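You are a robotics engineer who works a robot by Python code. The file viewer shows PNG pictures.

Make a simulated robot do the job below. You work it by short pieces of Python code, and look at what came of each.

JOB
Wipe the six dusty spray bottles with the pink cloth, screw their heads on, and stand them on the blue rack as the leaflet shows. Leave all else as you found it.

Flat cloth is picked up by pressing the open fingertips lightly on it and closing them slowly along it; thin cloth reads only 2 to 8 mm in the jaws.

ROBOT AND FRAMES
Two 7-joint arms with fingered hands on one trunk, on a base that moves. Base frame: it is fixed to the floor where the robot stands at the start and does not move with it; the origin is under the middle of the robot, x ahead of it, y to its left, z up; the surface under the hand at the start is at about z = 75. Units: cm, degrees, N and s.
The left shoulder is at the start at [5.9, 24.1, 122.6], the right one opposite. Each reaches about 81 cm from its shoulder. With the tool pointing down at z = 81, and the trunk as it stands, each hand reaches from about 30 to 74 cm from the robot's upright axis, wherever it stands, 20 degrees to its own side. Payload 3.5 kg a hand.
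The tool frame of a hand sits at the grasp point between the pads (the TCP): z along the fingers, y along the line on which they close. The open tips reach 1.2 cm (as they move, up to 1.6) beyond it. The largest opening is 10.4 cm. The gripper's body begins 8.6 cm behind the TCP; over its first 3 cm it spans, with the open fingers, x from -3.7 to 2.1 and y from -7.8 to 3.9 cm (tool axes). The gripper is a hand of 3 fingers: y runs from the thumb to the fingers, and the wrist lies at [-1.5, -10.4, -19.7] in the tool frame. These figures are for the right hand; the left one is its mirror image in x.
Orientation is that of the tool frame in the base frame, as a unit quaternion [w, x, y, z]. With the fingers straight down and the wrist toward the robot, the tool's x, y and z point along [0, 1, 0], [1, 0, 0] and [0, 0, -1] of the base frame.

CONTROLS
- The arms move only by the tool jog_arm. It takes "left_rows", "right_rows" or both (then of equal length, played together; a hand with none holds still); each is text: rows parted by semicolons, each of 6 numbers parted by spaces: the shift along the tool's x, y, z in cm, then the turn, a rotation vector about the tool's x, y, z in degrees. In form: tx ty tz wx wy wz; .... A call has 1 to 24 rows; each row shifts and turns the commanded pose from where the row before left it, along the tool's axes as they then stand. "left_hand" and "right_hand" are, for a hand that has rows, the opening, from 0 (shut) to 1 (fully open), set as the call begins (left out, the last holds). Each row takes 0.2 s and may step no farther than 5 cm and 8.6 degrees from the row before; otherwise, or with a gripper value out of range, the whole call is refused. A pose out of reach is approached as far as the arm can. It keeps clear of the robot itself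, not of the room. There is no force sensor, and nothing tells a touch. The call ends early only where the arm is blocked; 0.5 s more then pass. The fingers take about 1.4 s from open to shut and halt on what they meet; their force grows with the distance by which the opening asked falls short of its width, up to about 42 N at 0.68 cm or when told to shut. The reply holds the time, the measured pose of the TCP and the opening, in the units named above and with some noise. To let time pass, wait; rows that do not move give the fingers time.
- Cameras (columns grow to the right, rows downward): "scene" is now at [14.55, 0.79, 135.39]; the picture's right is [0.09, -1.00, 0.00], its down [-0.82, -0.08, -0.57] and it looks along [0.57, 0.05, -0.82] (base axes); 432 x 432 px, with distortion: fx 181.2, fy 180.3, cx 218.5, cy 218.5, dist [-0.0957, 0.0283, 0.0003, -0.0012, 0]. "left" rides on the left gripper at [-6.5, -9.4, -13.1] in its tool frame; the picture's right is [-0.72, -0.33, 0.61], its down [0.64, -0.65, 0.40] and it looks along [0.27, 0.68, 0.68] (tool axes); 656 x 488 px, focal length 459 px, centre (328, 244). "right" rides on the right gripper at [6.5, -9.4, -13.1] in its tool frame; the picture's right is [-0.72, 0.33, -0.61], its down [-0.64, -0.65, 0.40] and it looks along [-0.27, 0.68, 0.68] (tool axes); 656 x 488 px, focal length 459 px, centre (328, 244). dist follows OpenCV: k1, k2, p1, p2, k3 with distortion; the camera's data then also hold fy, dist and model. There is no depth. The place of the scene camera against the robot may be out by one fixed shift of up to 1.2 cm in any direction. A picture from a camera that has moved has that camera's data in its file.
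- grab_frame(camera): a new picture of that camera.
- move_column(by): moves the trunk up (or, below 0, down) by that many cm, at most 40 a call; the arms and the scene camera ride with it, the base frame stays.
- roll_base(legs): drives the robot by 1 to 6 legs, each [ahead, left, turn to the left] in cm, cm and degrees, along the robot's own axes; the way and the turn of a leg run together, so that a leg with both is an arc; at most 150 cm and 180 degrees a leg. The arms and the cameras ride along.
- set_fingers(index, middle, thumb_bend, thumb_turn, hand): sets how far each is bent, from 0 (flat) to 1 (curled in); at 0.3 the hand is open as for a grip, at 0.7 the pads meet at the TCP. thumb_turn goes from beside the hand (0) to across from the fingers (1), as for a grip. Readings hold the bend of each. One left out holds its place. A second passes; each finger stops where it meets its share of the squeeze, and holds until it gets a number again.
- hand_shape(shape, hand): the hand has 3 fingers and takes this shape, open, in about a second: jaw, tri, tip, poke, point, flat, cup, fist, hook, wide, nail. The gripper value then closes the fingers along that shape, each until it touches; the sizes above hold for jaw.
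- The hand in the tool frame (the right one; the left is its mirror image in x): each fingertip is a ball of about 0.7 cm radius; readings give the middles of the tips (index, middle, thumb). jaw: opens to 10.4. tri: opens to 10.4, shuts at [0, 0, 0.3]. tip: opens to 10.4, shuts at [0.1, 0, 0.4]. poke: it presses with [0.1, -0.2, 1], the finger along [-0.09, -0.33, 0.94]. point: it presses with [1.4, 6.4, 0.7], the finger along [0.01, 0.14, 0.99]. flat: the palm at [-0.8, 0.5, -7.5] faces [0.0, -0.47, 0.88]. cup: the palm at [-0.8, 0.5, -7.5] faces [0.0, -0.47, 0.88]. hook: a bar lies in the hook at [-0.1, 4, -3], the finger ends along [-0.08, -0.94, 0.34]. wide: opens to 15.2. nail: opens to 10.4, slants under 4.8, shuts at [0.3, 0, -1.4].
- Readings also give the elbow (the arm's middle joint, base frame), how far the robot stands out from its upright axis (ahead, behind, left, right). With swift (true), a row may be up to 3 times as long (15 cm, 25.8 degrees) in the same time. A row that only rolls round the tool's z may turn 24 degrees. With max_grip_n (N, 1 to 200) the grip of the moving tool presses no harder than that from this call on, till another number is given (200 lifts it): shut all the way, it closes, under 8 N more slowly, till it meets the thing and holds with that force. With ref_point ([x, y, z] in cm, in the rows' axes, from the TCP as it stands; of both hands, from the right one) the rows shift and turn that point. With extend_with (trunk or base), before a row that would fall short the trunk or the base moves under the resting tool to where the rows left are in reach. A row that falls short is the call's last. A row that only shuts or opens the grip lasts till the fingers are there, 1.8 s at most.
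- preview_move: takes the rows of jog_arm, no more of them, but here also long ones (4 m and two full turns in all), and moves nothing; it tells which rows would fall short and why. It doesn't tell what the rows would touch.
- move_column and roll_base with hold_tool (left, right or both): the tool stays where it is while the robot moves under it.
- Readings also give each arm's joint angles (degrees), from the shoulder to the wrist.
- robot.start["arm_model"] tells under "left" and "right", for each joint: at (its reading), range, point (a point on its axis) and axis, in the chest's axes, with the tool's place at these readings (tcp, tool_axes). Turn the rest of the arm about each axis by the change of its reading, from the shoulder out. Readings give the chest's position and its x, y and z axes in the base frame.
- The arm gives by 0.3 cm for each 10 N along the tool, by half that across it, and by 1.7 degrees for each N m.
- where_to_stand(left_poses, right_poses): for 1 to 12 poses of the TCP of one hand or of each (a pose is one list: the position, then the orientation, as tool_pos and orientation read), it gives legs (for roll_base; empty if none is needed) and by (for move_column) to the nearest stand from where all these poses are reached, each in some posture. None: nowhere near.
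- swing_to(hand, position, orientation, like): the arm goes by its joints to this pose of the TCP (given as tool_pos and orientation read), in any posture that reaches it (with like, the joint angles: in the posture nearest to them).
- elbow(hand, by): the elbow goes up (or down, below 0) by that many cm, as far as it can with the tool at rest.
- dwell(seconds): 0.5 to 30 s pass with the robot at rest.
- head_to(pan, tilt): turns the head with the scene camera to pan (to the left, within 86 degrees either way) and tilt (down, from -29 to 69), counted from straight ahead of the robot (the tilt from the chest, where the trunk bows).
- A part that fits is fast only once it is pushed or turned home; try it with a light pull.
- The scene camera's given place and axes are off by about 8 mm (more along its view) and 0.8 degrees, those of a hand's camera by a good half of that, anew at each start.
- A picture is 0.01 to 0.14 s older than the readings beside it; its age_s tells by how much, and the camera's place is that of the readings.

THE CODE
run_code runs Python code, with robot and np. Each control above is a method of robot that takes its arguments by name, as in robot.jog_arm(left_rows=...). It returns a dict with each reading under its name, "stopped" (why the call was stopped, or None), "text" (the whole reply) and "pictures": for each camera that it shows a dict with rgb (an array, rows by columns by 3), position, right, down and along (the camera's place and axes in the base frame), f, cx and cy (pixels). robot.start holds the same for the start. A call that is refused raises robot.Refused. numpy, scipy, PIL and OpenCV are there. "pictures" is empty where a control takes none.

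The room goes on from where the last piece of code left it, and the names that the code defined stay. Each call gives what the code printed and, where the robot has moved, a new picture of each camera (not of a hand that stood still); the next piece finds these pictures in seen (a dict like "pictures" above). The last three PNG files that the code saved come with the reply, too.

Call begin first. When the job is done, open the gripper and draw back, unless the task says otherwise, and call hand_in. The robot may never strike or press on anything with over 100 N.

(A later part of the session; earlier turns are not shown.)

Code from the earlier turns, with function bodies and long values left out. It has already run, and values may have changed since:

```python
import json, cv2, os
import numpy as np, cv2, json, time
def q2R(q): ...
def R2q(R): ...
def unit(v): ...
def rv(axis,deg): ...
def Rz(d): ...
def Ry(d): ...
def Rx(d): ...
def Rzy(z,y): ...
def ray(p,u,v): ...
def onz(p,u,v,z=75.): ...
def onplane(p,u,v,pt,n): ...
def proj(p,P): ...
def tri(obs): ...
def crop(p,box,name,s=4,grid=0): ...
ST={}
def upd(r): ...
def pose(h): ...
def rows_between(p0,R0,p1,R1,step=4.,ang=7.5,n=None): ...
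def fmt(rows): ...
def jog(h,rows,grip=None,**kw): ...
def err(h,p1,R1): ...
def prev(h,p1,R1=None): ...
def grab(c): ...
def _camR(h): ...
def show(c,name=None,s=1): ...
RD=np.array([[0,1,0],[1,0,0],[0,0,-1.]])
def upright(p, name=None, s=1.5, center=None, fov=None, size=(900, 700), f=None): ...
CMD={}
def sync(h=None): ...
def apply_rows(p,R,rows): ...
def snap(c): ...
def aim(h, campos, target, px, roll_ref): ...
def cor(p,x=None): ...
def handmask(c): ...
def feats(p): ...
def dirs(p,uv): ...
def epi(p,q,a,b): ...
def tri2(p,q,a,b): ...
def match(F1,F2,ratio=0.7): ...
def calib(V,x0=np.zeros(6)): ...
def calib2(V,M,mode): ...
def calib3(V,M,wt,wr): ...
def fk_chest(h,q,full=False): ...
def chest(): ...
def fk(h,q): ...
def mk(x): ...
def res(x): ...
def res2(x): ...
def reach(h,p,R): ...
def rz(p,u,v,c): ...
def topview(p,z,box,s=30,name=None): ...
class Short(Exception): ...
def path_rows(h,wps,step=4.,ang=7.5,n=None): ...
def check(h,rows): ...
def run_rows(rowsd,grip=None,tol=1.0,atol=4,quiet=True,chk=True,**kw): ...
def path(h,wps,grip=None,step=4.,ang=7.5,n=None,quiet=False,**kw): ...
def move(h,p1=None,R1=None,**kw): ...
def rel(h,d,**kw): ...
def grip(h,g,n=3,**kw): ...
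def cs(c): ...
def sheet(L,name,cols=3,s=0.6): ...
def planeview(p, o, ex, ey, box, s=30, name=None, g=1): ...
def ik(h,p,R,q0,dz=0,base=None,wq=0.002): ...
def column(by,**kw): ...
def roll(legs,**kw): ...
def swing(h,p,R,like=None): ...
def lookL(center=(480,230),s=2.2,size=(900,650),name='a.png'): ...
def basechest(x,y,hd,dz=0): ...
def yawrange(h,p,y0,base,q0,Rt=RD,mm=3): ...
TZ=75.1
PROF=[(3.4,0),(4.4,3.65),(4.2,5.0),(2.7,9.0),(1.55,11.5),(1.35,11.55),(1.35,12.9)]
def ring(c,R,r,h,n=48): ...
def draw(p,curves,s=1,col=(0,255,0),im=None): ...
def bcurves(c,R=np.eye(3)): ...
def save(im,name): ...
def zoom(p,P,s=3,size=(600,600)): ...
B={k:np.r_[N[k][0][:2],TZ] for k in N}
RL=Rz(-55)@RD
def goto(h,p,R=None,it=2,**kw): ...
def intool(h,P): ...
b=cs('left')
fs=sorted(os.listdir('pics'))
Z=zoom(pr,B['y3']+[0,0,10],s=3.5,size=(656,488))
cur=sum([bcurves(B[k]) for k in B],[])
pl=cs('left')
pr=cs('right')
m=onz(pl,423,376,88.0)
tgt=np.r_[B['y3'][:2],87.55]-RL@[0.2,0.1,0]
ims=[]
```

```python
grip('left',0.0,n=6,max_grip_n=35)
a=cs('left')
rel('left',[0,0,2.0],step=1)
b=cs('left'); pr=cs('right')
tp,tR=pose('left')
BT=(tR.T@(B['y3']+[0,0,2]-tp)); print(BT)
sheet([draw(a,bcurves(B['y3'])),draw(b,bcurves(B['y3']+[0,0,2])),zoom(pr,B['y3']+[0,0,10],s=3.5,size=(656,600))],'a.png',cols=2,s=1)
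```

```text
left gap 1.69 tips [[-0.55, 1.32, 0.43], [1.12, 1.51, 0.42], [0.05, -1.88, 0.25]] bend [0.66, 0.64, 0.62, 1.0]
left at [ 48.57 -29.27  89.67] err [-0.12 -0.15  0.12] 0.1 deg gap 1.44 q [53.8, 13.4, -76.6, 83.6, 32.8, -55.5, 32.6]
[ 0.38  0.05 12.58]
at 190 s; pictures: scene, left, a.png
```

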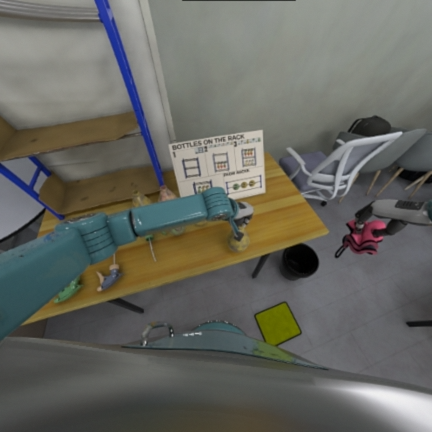

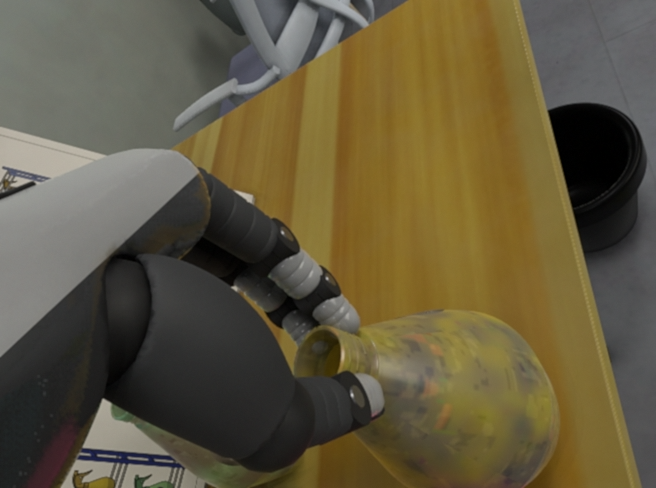

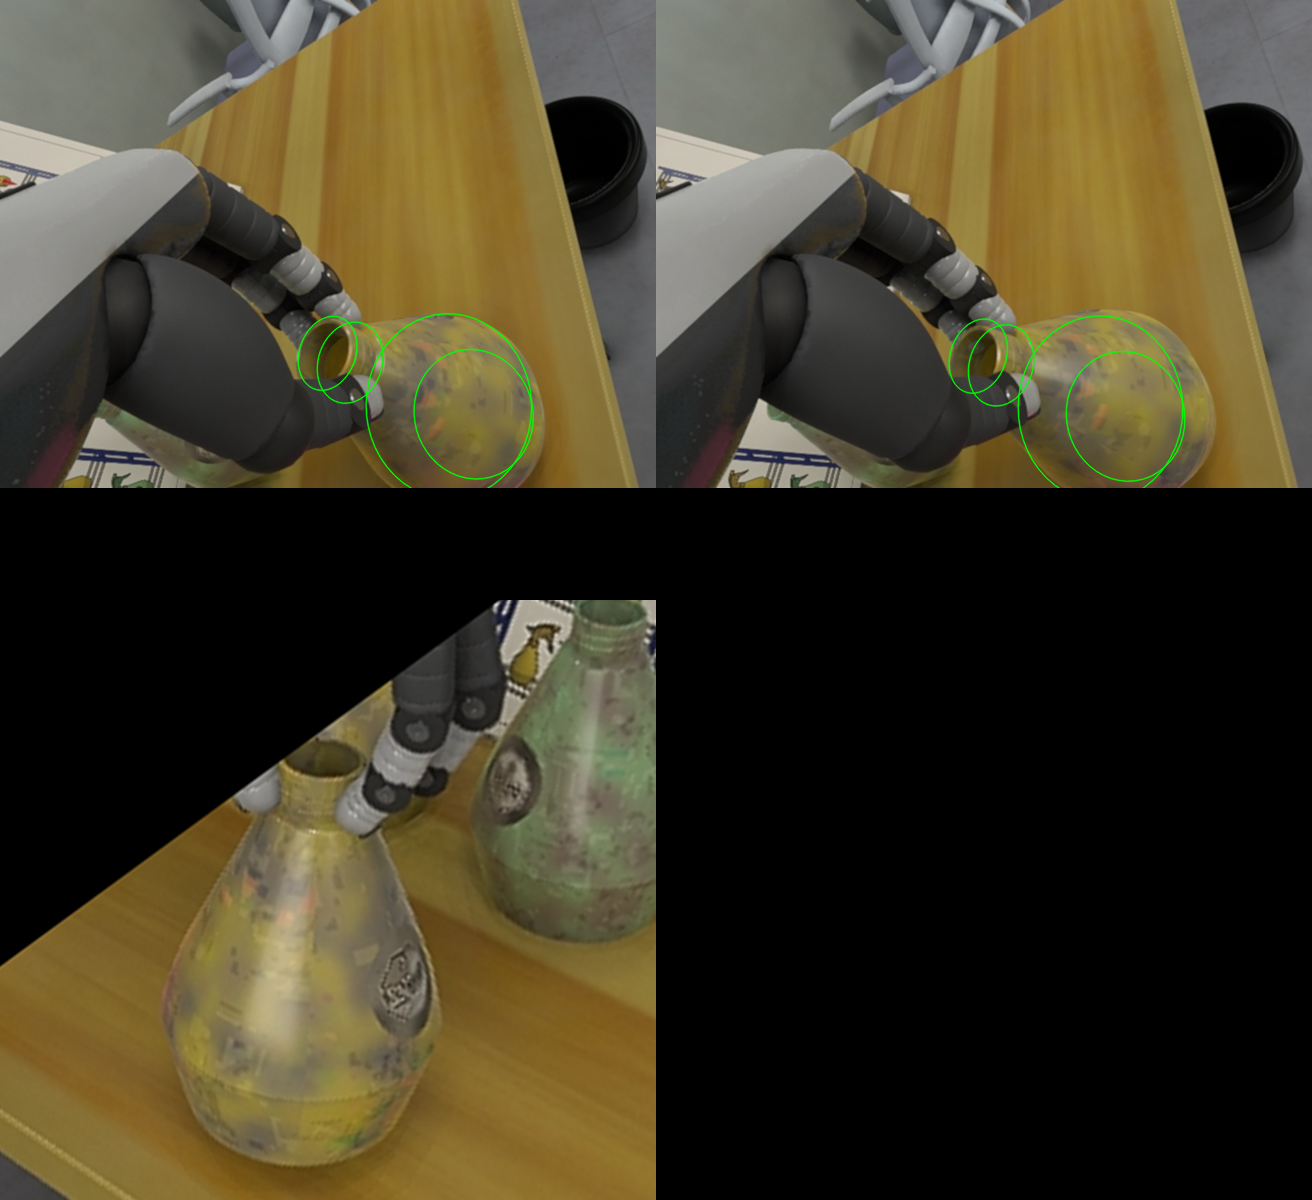

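```python
ims=[]
for i in range(3):
    upd(robot.dwell(seconds=1.5)); c=cs('left'); ims.append(draw(c,bcurves(B['y3']+[0,0,2]))[200:,200:])
    print(ST['left_finger_gap'],ST['left_fingertips'],ST['right_finger_gap'],ST['right_fingertips'])
sheet(ims,'a.png',cols=3,s=1)
```

```text
1.5 [[-0.51, 1.14, 0.33], [1.01, 1.55, 0.37], [-0.03, -1.83, 0.26]] 0.6 [[0.61, 0.97, 0.4], [-1.07, 1.16, 0.53], [-0.48, -1.15, 0.17]]
1.49 [[-0.5, 1.19, 0.3], [1.08, 1.51, 0.36], [-0.03, -1.83, 0.26]] 0.6 [[0.61, 0.97, 0.4], [-1.07, 1.16, 0.53], [-0.48, -1.15, 0.17]]
1.55 [[-0.53, 1.04, 0.26], [1.2, 1.44, 0.38], [0.08, -1.86, 0.28]] 0.6 [[0.61, 0.97, 0.4], [-1.07, 1.16, 0.53], [-0.48, -1.15, 0.17]]
at 197 s; pictures: scene, a.png
```

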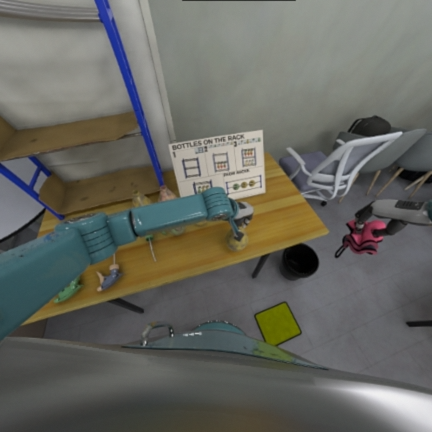

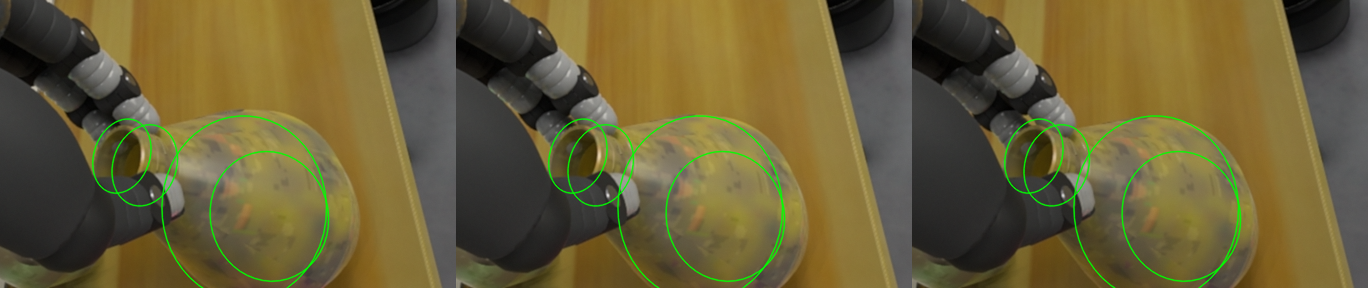

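```python
rel('left',[0,0,-1.7],step=0.6)
grip('left',0.45,n=5)
a=cs('left')
save(draw(a,bcurves(B['y3']),s=2),'a.png')
```

```text
left at [ 48.6  -29.21  87.91] err [-0.09 -0.09  0.06] 0.2 deg gap 1.55 q [52.5, 12.6, -77.0, 80.6, 31.9, -52.9, 31.9]
left gap 4.59 tips [[-0.68, 3.03, 0.38], [1.18, 3.02, 0.35], [0.05, -3.12, 0.23]] bend [0.52, 0.52, 0.52, 1.0]
at 201 s; pictures: scene, left, a.png
```

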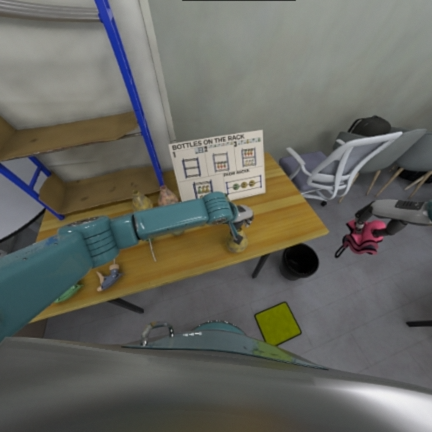

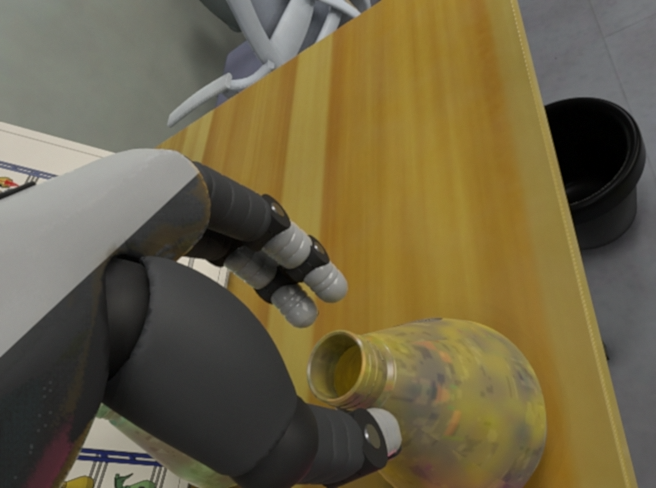

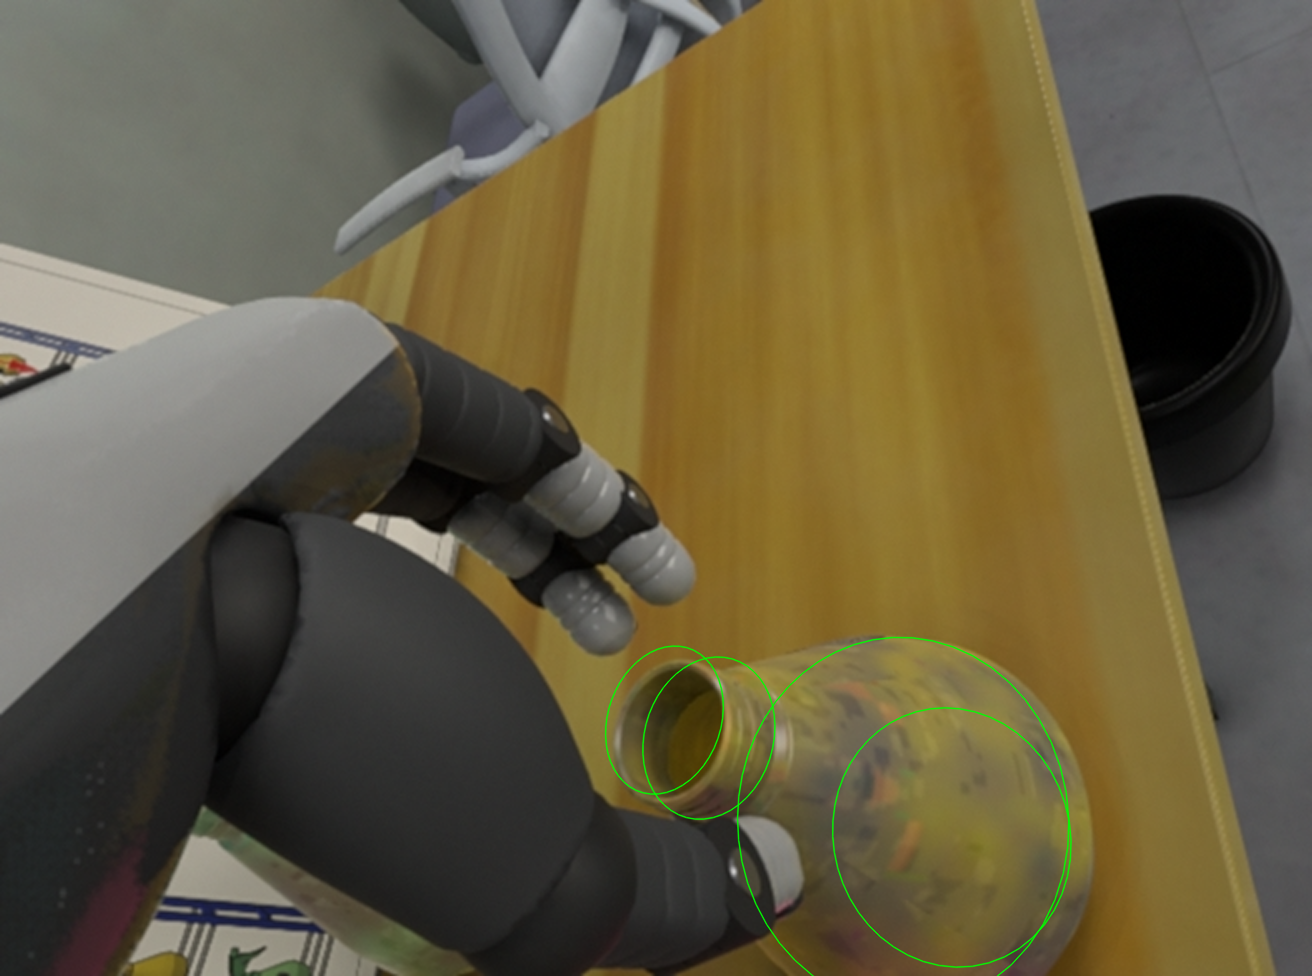

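```python
m=onz(a,335.5,366.5,88.0); print(m); B['y3'][:2]=m[:2]
tgt=np.r_[B['y3'][:2],87.6]-RL@[0.2,0.0,0]
goto('left',tgt,RL,it=1)
grip('left',0.0,n=6,max_grip_n=12)
ims=[draw(cs('left'),bcurves(B['y3']))[200:,200:]]
rel('left',[0,0,1.5],step=0.5)
for i in range(2):
    upd(robot.dwell(seconds=1.5)); c=cs('left'); ims.append(draw(c,bcurves(B['y3']+[0,0,1.5]))[200:,200:])
    print(ST['left_finger_gap'],ST['left_fingertips'])
sheet(ims,'a.png',cols=3,s=1)
```

```text
[ 48.63 -28.79  88.  ]
left goto [ 48.32 -28.89  87.67] err [-0.15  0.01  0.07] 0.2 q [51.9, 13.3, -77.0, 81.5, 31.3, -52.9, 32.3]
left gap 1.85 tips [[-0.62, 1.43, 0.3], [1.07, 1.57, 0.37], [-0.11, -1.96, 0.32]] bend [0.65, 0.64, 0.61, 1.0]
left at [ 48.46 -28.86  89.05] err [-0.01  0.04 -0.05] 0.2 deg gap 1.84 q [52.9, 13.8, -76.3, 83.8, 32.1, -55.1, 32.5]
1.73 [[-0.59, 1.44, 0.42], [1.2, 1.46, 0.42], [0.01, -1.94, 0.31]]
1.73 [[-0.59, 1.44, 0.42], [1.2, 1.46, 0.42], [0.01, -1.94, 0.31]]
at 211 s; pictures: scene, left, a.png
```

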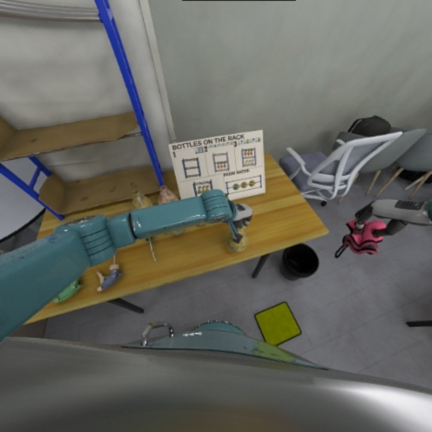

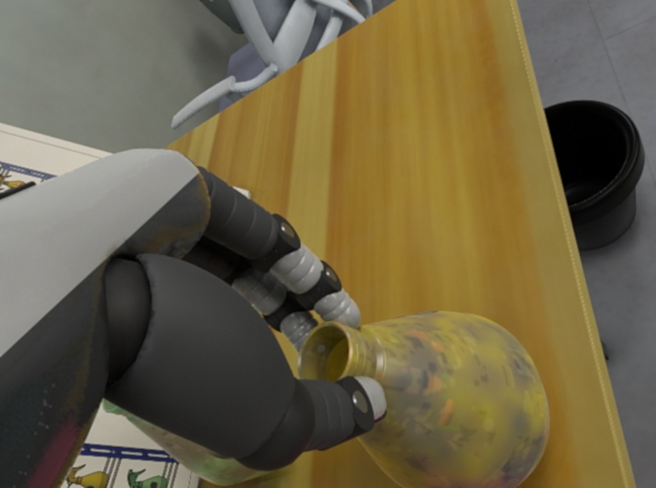

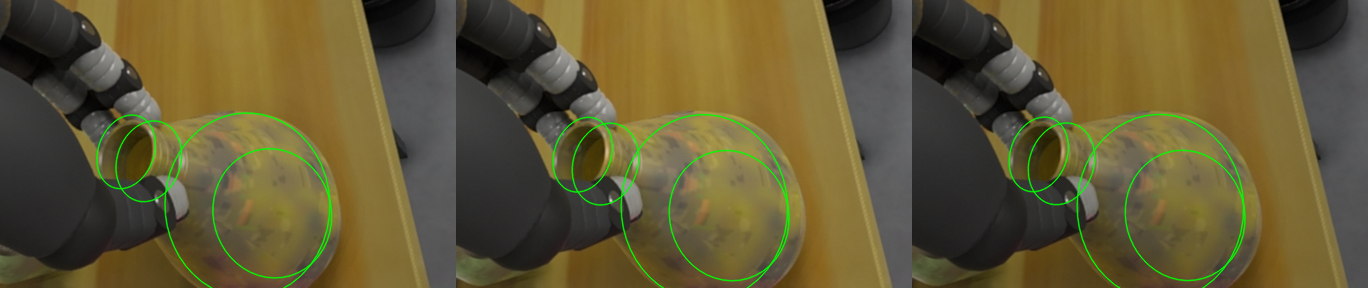

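```python
W=np.array([47.,-12.,TZ])
BT=np.array([0.1,0.0,12.5])
move('left',[47.5,-14,99],RL,step=3)
column(-8)
def RW(az,tilt=0,spin=0):
    # right tool pointing toward azimuth az (deg, direction of tool z), tilted down by tilt, x up
    z=Rz(az)@np.array([np.cos(np.radians(tilt)),0,-np.sin(np.radians(tilt))])
    y=Rz(az)@np.array([0,-1.,0])
    return Rzy(z,y)@Rz(spin)
for az in (30,60,90,120):
    for tilt,z in((20,82),(0,79),(-15,85)):
        R=RW(az,tilt); p=np.r_[W[:2],z]-R[:,2]*6
        print(az,tilt,ik('right',p,R,[30,30,-40,80,0,-20,30]))
```

```text
left at [ 47.48 -14.1   98.78] err [-0.02 -0.1  -0.22] 0.3 deg gap 1.66 q [55.2, 44.3, -69.4, 119.1, 44.4, -63.6, 32.1]
chest [7.28, -13.85, 122.81] [0.9592, -0.2604, -0.1102] L [ 47.32 -13.92  90.97] R [ 32.52 -58.    95.87]
30 20 (array([-21.57, -17.41, -34.92,  94.4 ,  77.31,  25.6 , -23.4 ]), np.float64(0.014972253532482997), 5.5949105979264075)
30 0 (array([ -1.1 ,  -6.23, -51.91,  61.74,  56.78,  53.98,  34.87]), np.float64(0.0010631990206611008), 16.76721554001403)
30 -15 (array([  3.56,  -7.17, -56.71,  56.23,  52.01,  65.58,  49.08]), np.float64(0.0012334464688881484), 15.82959295174976)
60 20 (array([ -4.51,   4.79, -34.49, 101.14,   4.01, -15.46,  71.15]), np.float64(0.0005086574620547295), 27.78623895229216)
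60 0 (array([ 11.26,  11.99, -56.94,  69.41,  39.19,  30.29,  66.1 ]), np.float64(0.0001484423977759357), 34.98592184113785)
60 -15 (array([ 14.73,  10.56, -62.08,  65.2 ,  39.05,  44.68,  77.21]), np.float64(0.0002605821641900167), 33.55523260752487)
90 20 (array([ 24.07,  18.02, -46.93,  82.96,  93.07, -26.52,   4.74]), np.float64(0.0004925832920553159), 41.02152345876189)
90 0 (array([ 42.51,  11.14, -91.11,  41.71,  24.98,  48.92, 111.25]), np.float64(0.0010746060573320487), 34.13528244792338)
90 -15 (array([ 41.15,   8.06, -88.95,  37.72,  28.26,  60.55, 117.54]), np.float64(0.0016735480786045716), 31.057915408159026)
120 20 (array([ 50.49,  -4.53, -35.29,  25.11, 102.93, -71.59, -31.95]), np.float64(0.005032366040394027), 18.472065812870458)
120 0 (array([ 45.75,  -3.6 , -47.78,  17.62, 130.75, -77.96, -37.04]), np.float64(6.947038272271659), 15.615916772521558)
120 -15 (array([ 42.64,  -2.75, -43.61,  23.09, 136.11, -81.52, -27.18]), np.float64(6.761298133428816), 20.248275608715296)
at 215 s; pictures: scene, right, left
```

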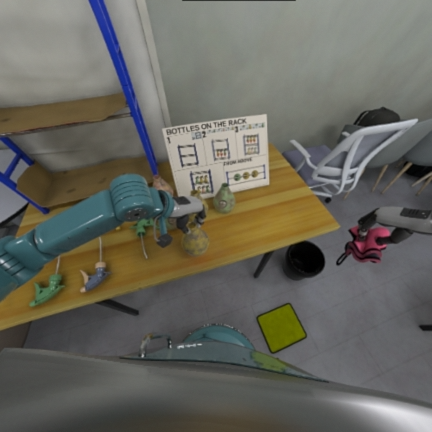

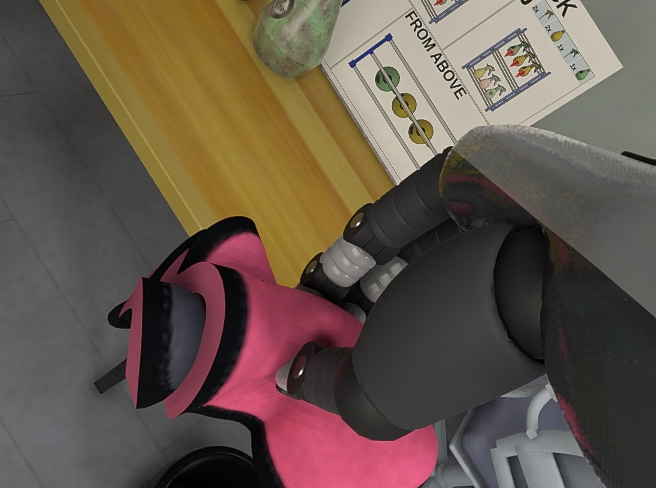

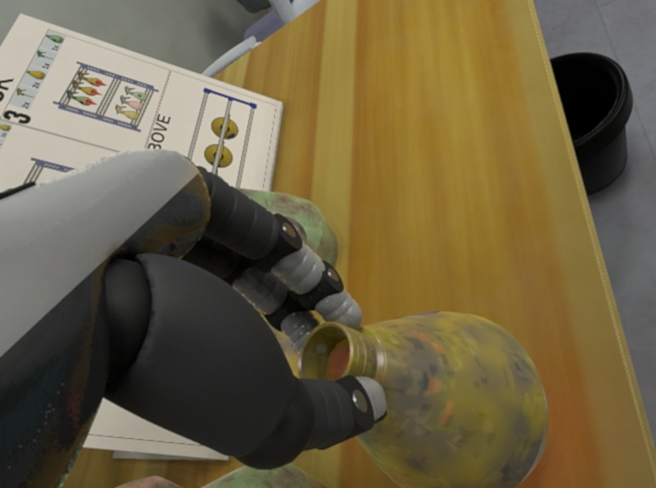

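```python
def ltcp(W,yaw,lift=0):
    R=Rz(yaw)@RD; return W+[0,0,lift]-R@BT, R
goto('left',*ltcp(W,-55,0.1),it=1,step=1.5)
R=RW(75,20); p=np.r_[W[:2],82]-R[:,2]*17
print(p)
path('right',[([36,-45,96],RW(65,45)),(p,R)])
pl=cs('left');pr=cs('right');ps=cs('scene')
sheet([pl,pr,zoom(ps,W+[0,-8,8],s=5,size=(656,488))],'a.png',cols=2,s=1)
```

```text
left goto [ 46.96 -12.08  87.77] err [ 0.04 -0.02  0.07] 0.5 q [39.3, 44.2, -54.5, 122.4, 39.0, -66.4, 23.3]
[ 42.87 -27.43  87.81]
right at [ 42.75 -27.38  88.12] err [-0.12  0.05  0.31] 0.2 deg gap 0.44 q [22.7, 44.2, -57.6, 107.8, 15.9, -5.6, 99.6]
at 226 s; pictures: scene, right, left, a.png
```

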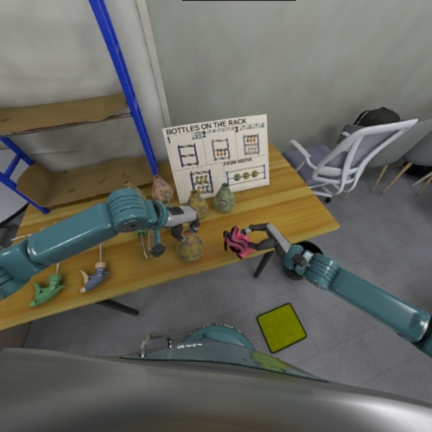

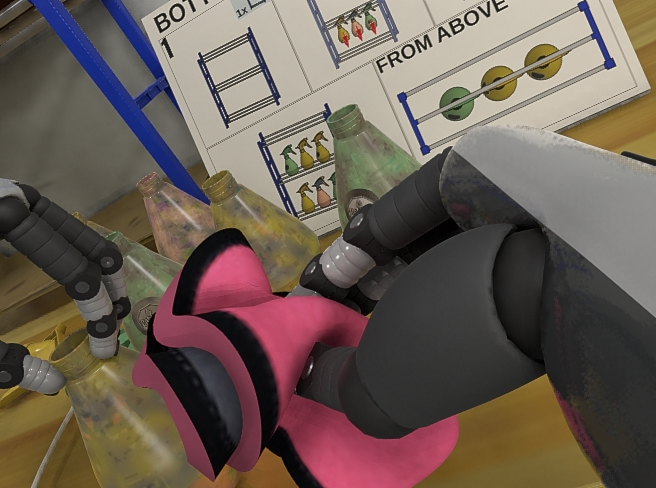

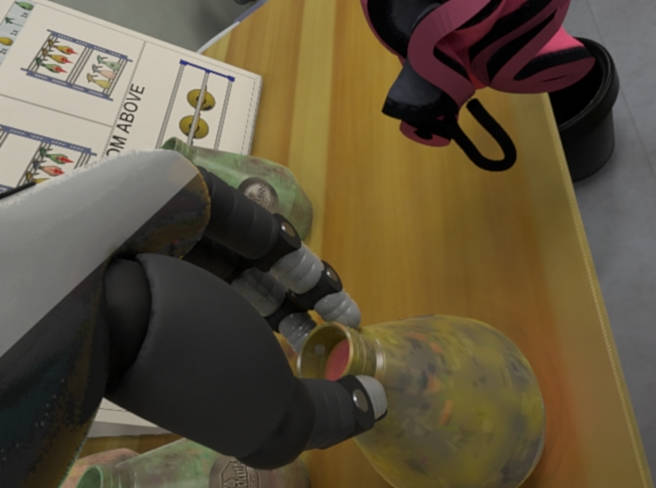

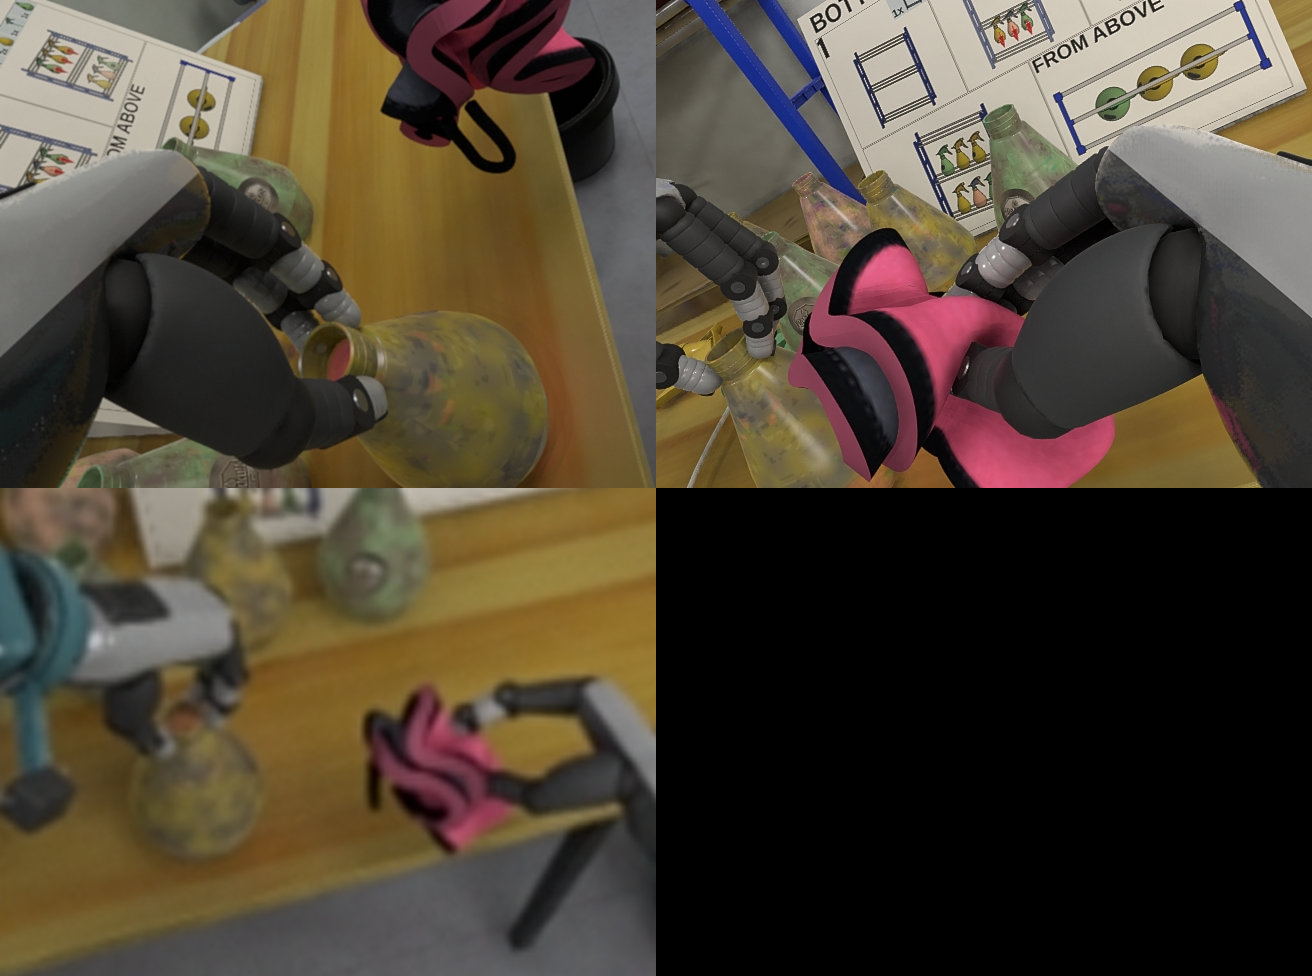

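```python
lib10=r'''
def ltcp(W,yaw,lift=0):
    R=Rz(yaw)@RD; return W+[0,0,lift]-R@BT, R
LY=[-55]
def turn_rows(y1,lift=0,step=7.5,n=None):
    y0=LY[0]; n=n or max(1,int(np.ceil(abs(y1-y0)/step)))
    return path_rows('left',[ltcp(W,y0+(y1-y0)*(i+1)/n,lift) for i in range(n)],step=4.9,ang=23.9,n=1)[0]
def turn(y1,lift=0,step=7.5,**kw):
    r=run_rows({'left':turn_rows(y1,lift,step)},**kw); LY[0]=y1; return r
PH=np.array([h for r,h in PROF]);PR=np.array([r for r,h in PROF])
def unwrap(views,sc=3,hs=24):
    # views: (picture, base centre, yaw, mask)
    th=np.radians(np.arange(0,360,1/sc)); hh=np.arange(12.9,0,-1/hs)
    TH,HH=np.meshgrid(th,hh); RR=np.interp(HH,PH,PR); dr=np.gradient(np.interp(hh,PH,PR),hh)[:,None].clip(-0.6,0.6)
    acc=np.zeros(TH.shape+(3,));ws=np.zeros(TH.shape)
    for p,c,yaw in views:
        a=TH+np.radians(yaw)
        P=np.stack([c[0]+RR*np.cos(a),c[1]+RR*np.sin(a),c[2]+HH],-1)
        n=np.stack([np.cos(a),np.sin(a),-dr+0*a],-1)
        v=p['position']-P; v/=np.linalg.norm(v,axis=-1,keepdims=True)
        vh=v[...,:2]/np.linalg.norm(v[...,:2],axis=-1,keepdims=True)
        w=np.clip(np.sum(n[...,:2]*vh,-1),0,1)**30*(np.sum(n*v,-1)>0.1)
        px=proj(p,P.reshape(-1,3)).reshape(TH.shape+(2,)).astype(np.float32)
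        w=w*(px[...,0]>0)*(px[...,0]<655)*(px[...,1]>0)*(px[...,1]<487)
        acc+=cv2.remap(p['rgb'],px[...,0],px[...,1],cv2.INTER_CUBIC)*w[...,None]; ws+=w
    im=(acc/(ws[...,None]+1e-12)*(ws[...,None]>1e-9)).clip(0,255).astype(np.uint8)
    for d in range(0,360,30): cv2.putText(im,str(d),(d*sc,10),0,0.35,(255,255,255),1)
    for h in range(0,13,2): cv2.putText(im,str(h),(0,int((12.9-h)*hs)),0,0.35,(255,255,255),1)
    return im
'''
open('/workdir/lib10.py','w').write(lib10); exec(lib10)
p,R=aim('right',W+[-16,-24,12],W+[0,0,6.5],(170,120),RW(75,20))
print(p,R, p+R@[-1.5,-10.4,-19.7])
print(ik('right',p,R,ST['right_joint angles']))
for y in (50,-150,-230):
    try: check('left',rows_between(*CMD['left'],*ltcp(W,y),n=10) if abs(y+55)<170 else turn_rows(y,step=20)); print(y,'ok')
    except Short as e: print(y,e)
```

```text
[ 37.58 -24.81  75.54] [[ 0.03  0.98 -0.19]
 [ 0.36  0.16  0.92]
 [ 0.93 -0.1  -0.35]] [ 30.96 -45.11  82.05]
(array([ 47.44,  34.89, -99.55,  73.84,  12.01,  28.41, 112.06]), np.float64(0.0008295145642695795), 47.45352397798436)
50 ok
-150 ok
-230 ok
at 226 s; pictures: scene
```

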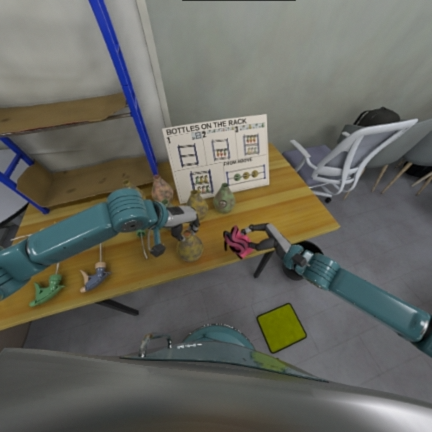

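```python
for off,ref in (([-16,-25,15],RW(60,50)),([-16,-25,15],Rz(45)@RD),([-20,-22,14],RW(50,60))):
    p,R=aim('right',W+off,W+[0,0,6.5],(150,130),ref); print(p,R[:,2],ik('right',p,R,ST['right_joint angles']))
```

```text
[ 38.3  -27.65  77.39] [-0.16  0.85 -0.5 ] (array([  55.04,   41.37, -104.17,   84.63,   13.6 ,   18.64,  107.57]), np.float64(0.0010431258247649018), 42.83271641494798)
[ 45.42 -30.27  83.09] [ 0.29  0.44 -0.85] (array([ 54.27,  45.81, -88.76,  96.3 , -10.8 ,   6.29,  71.  ]), np.float64(0.00047671733588963434), 47.69967662025685)
[ 36.58 -26.18  76.88] [ 0.    0.85 -0.52] (array([ 34.52,  44.25, -82.98,  93.41,  20.32,   7.31,  86.6 ]), np.float64(0.00042681772594994785), 50.59263374598534)
at 226 s; pictures: none, as the robot has not moved
```

```python
VIEW=aim('right',W+[-18,-25,16],W+[0,0,6.5],(150,130),Rz(45)@RD)
move('right',*VIEW)
def scan(yaws,lift=0.3):
    V=[]
    for y in yaws:
        turn(y,lift); V.append((cs('right'),pose('left')[0]+pose('left')[1]@BT,y))
    return V
V0=scan([-10,35,-55,-100,-145,-190,-235])
save(unwrap(V0),'b.png')
sheet([draw(v[0],bcurves(v[1]))[:300,:330] for v in V0],'a.png',cols=4,s=1)
print(ST['left_joint angles'],ST['left_fingertips'],ST['right_finger_gap'])
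```

```text
right at [ 43.87 -31.32  84.1 ] err [ 0.08 -0.14  0.03] 0.3 deg gap 0.36 q [53.6, 50.0, -88.6, 103.7, -10.0, -0.4, 69.1]
[83.6, 11.5, -100.3, 73.8, 96.8, -108.5, -155.2] [[-0.64, 1.31, 0.22], [1.07, 1.38, 0.38], [-0.03, -1.87, 0.33]] 0.37
at 246 s; pictures: scene, right, left, b.png, a.png
```

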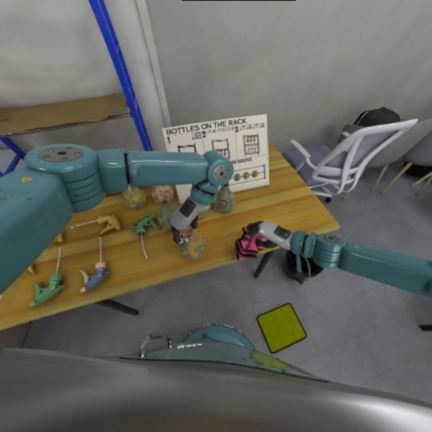

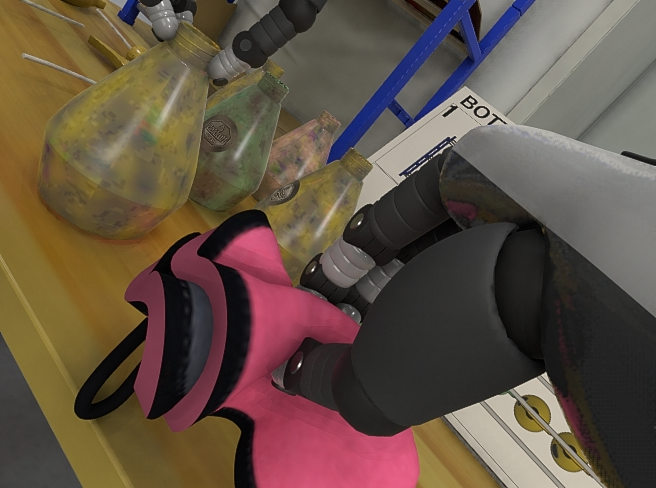

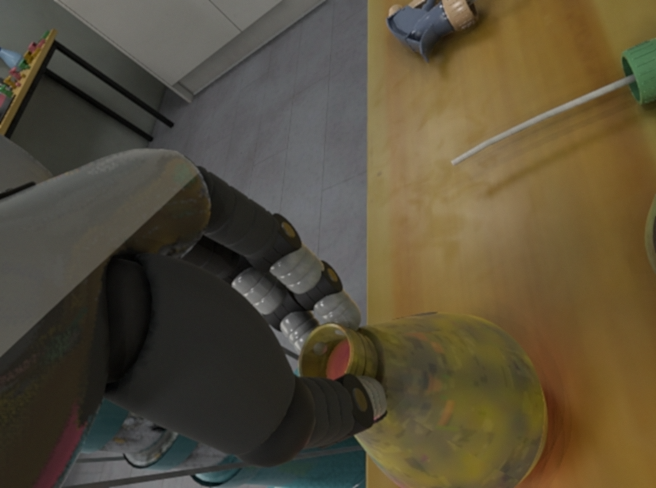

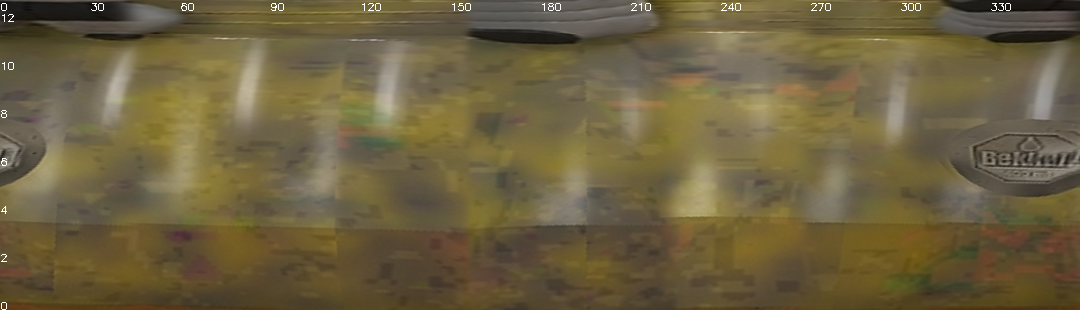

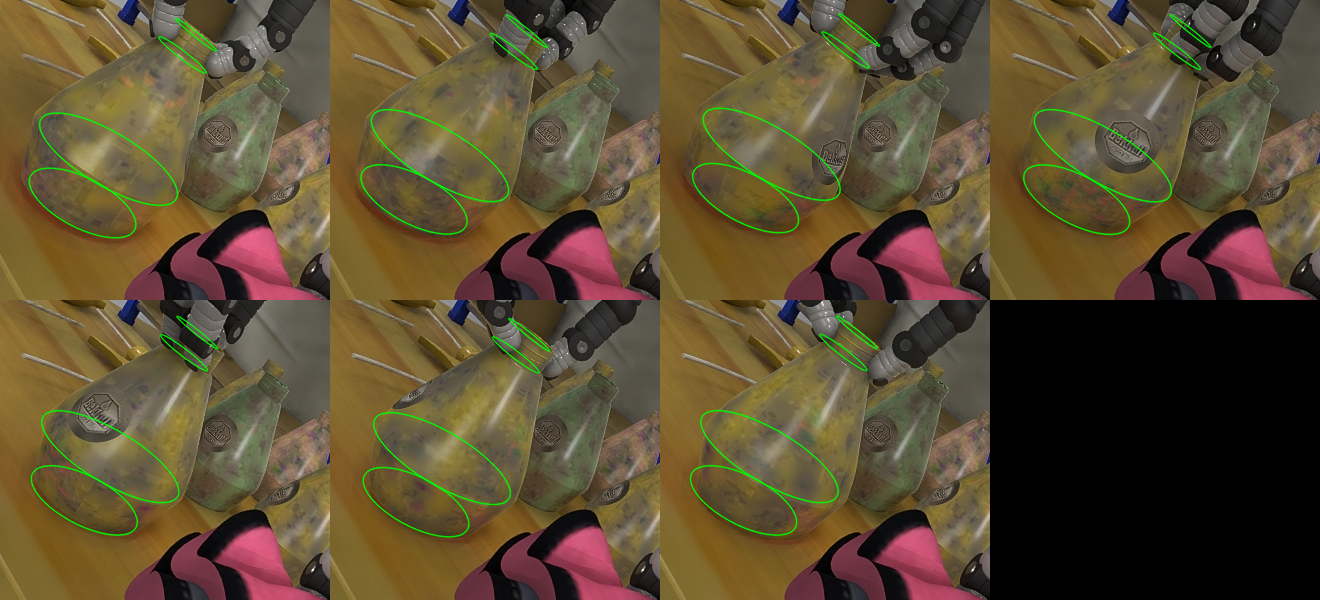

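```python
print(ST['right_fingertips'])
def wpose(az,h,d,tilt,spin=0,lift=0,side=0):
    R=RW(az,tilt,spin); r=np.interp(h,PH,PR); u=Rz(az)@np.array([1.,0,0])
    return W+[0,0,h+lift]-u*r-R[:,2]*d+Rz(az)@np.array([0,side,0]), R
turn(-235,0.0)
move('right',*wpose(75,7,10,20))
ims=[]
for d in (6,4.5,3.2):
    move('right',*wpose(75,7,d,20),step=1.5)
    ims+= [zoom(cs('scene'),W+[0,-3,8],s=6,size=(440,400)), cs('right')['rgb'][88:,:440]]
sheet(ims[0::2]+ims[1::2],'a.png',cols=3,s=1)
```

```text
[[0.62, 0.87, 0.44], [-1.04, 1.12, 0.49], [-0.28, -1.17, 0.24]]
right at [ 43.76 -24.41  85.66] err [ 0.08 -0.    0.14] 0.3 deg gap 0.33 q [21.2, 36.8, -57.2, 102.1, 16.6, -5.9, 94.0]
right at [ 44.59 -20.89  84.15] err [-0.06 -0.11 -0.  ] 0.3 deg gap 0.33 q [20.1, 29.5, -56.9, 97.6, 14.2, -7.1, 91.5]
right at [ 44.87 -19.63  83.53] err [-0.14 -0.21 -0.11] 0.2 deg gap 0.33 q [19.8, 26.7, -56.8, 95.5, 13.4, -7.2, 90.6]
right at [ 45.18 -18.42  83.2 ] err [-0.15 -0.18  0.01] 0.3 deg gap 0.33 q [19.7, 24.3, -56.7, 93.8, 12.7, -7.5, 89.9]
at 260 s; pictures: scene, right, a.png
```

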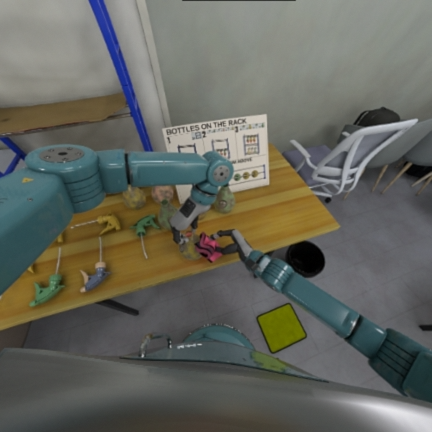

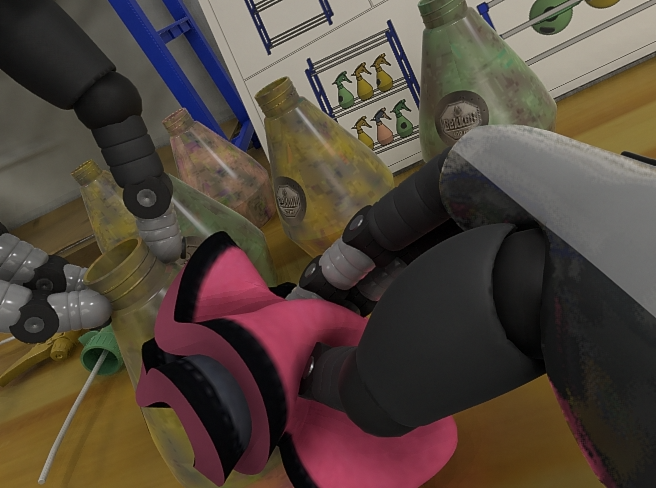

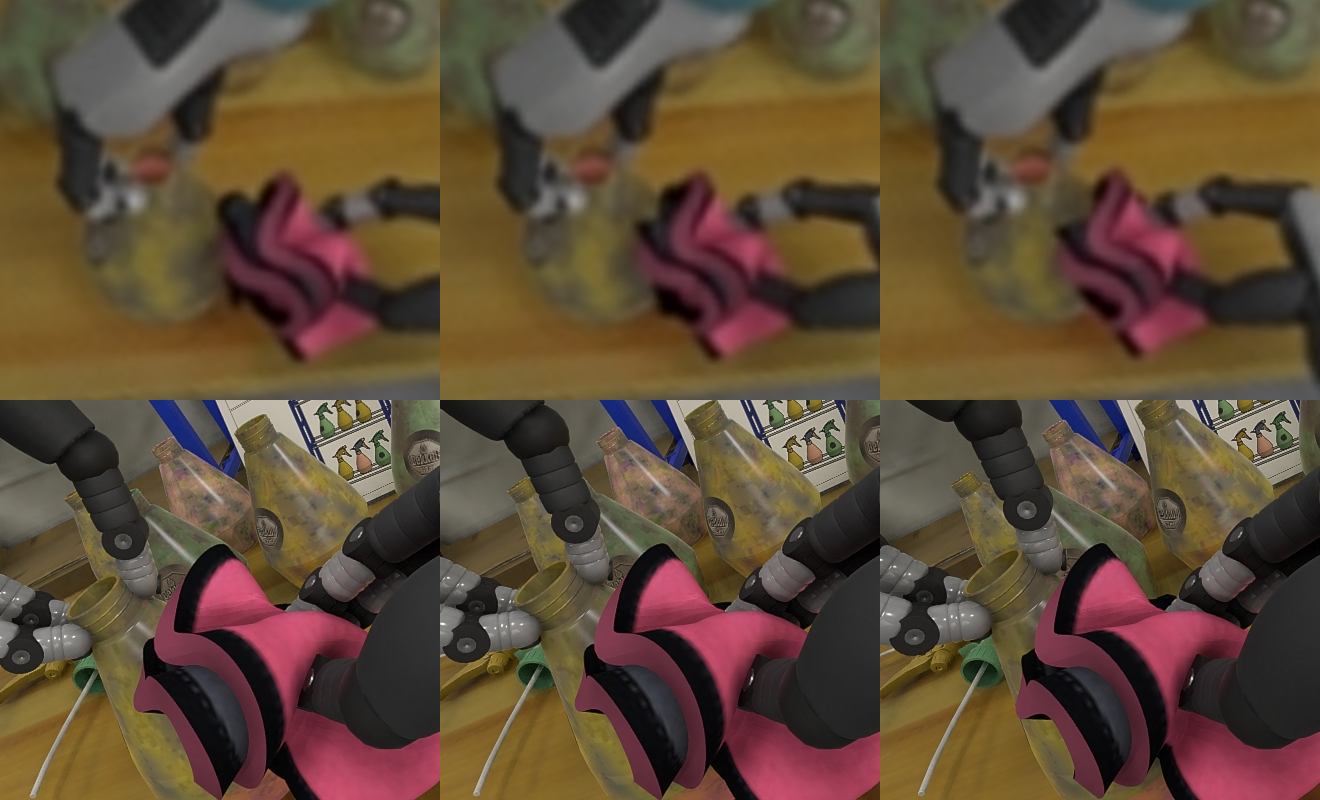

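```python
move('right',*wpose(75,7,2.6,20),step=1)
turn(-145)
a=cs('right');al=cs('left')
move('right',*wpose(75,7,1.8,20),step=1)
b=cs('right')
turn(-55)
c=cs('right');cl=cs('left')
print(ST['left_fingertips'],ST['right_fingertips'])
sheet([a,al,c,cl],'a.png',cols=2,s=0.9)
move('right',*wpose(75,7,10,20))
move('right',*VIEW)
V1=scan([35,-10,-55,-100,-145,-190,-235])
save(np.vstack([unwrap(V0),unwrap(V1)]),'b.png')
```

```text
right at [ 45.23 -17.95  83.05] err [-0.24 -0.26  0.06] 0.3 deg gap 0.33 q [19.5, 23.3, -56.6, 93.0, 12.3, -7.4, 89.5]
right at [ 45.55 -17.18  82.81] err [-0.12 -0.21  0.09] 0.4 deg gap 0.35 q [19.5, 21.9, -56.5, 91.7, 12.0, -7.4, 89.1]
[[-0.72, 1.32, 0.31], [1.08, 1.35, 0.37], [0.04, -1.97, 0.26]] [[0.62, 0.87, 0.44], [-0.87, 1.38, 0.58], [-0.74, -1.05, 0.12]]
right at [ 43.55 -24.47  85.54] err [-0.12 -0.06  0.02] 0.2 deg gap 0.32 q [20.8, 36.9, -56.8, 102.4, 18.5, -5.9, 91.8]
right at [ 43.68 -31.22  84.15] err [-0.11 -0.04  0.08] 0.3 deg gap 0.29 q [53.4, 50.3, -88.3, 103.7, -4.5, 0.2, 63.6]
at 300 s; pictures: scene, right, a.png, b.png
```

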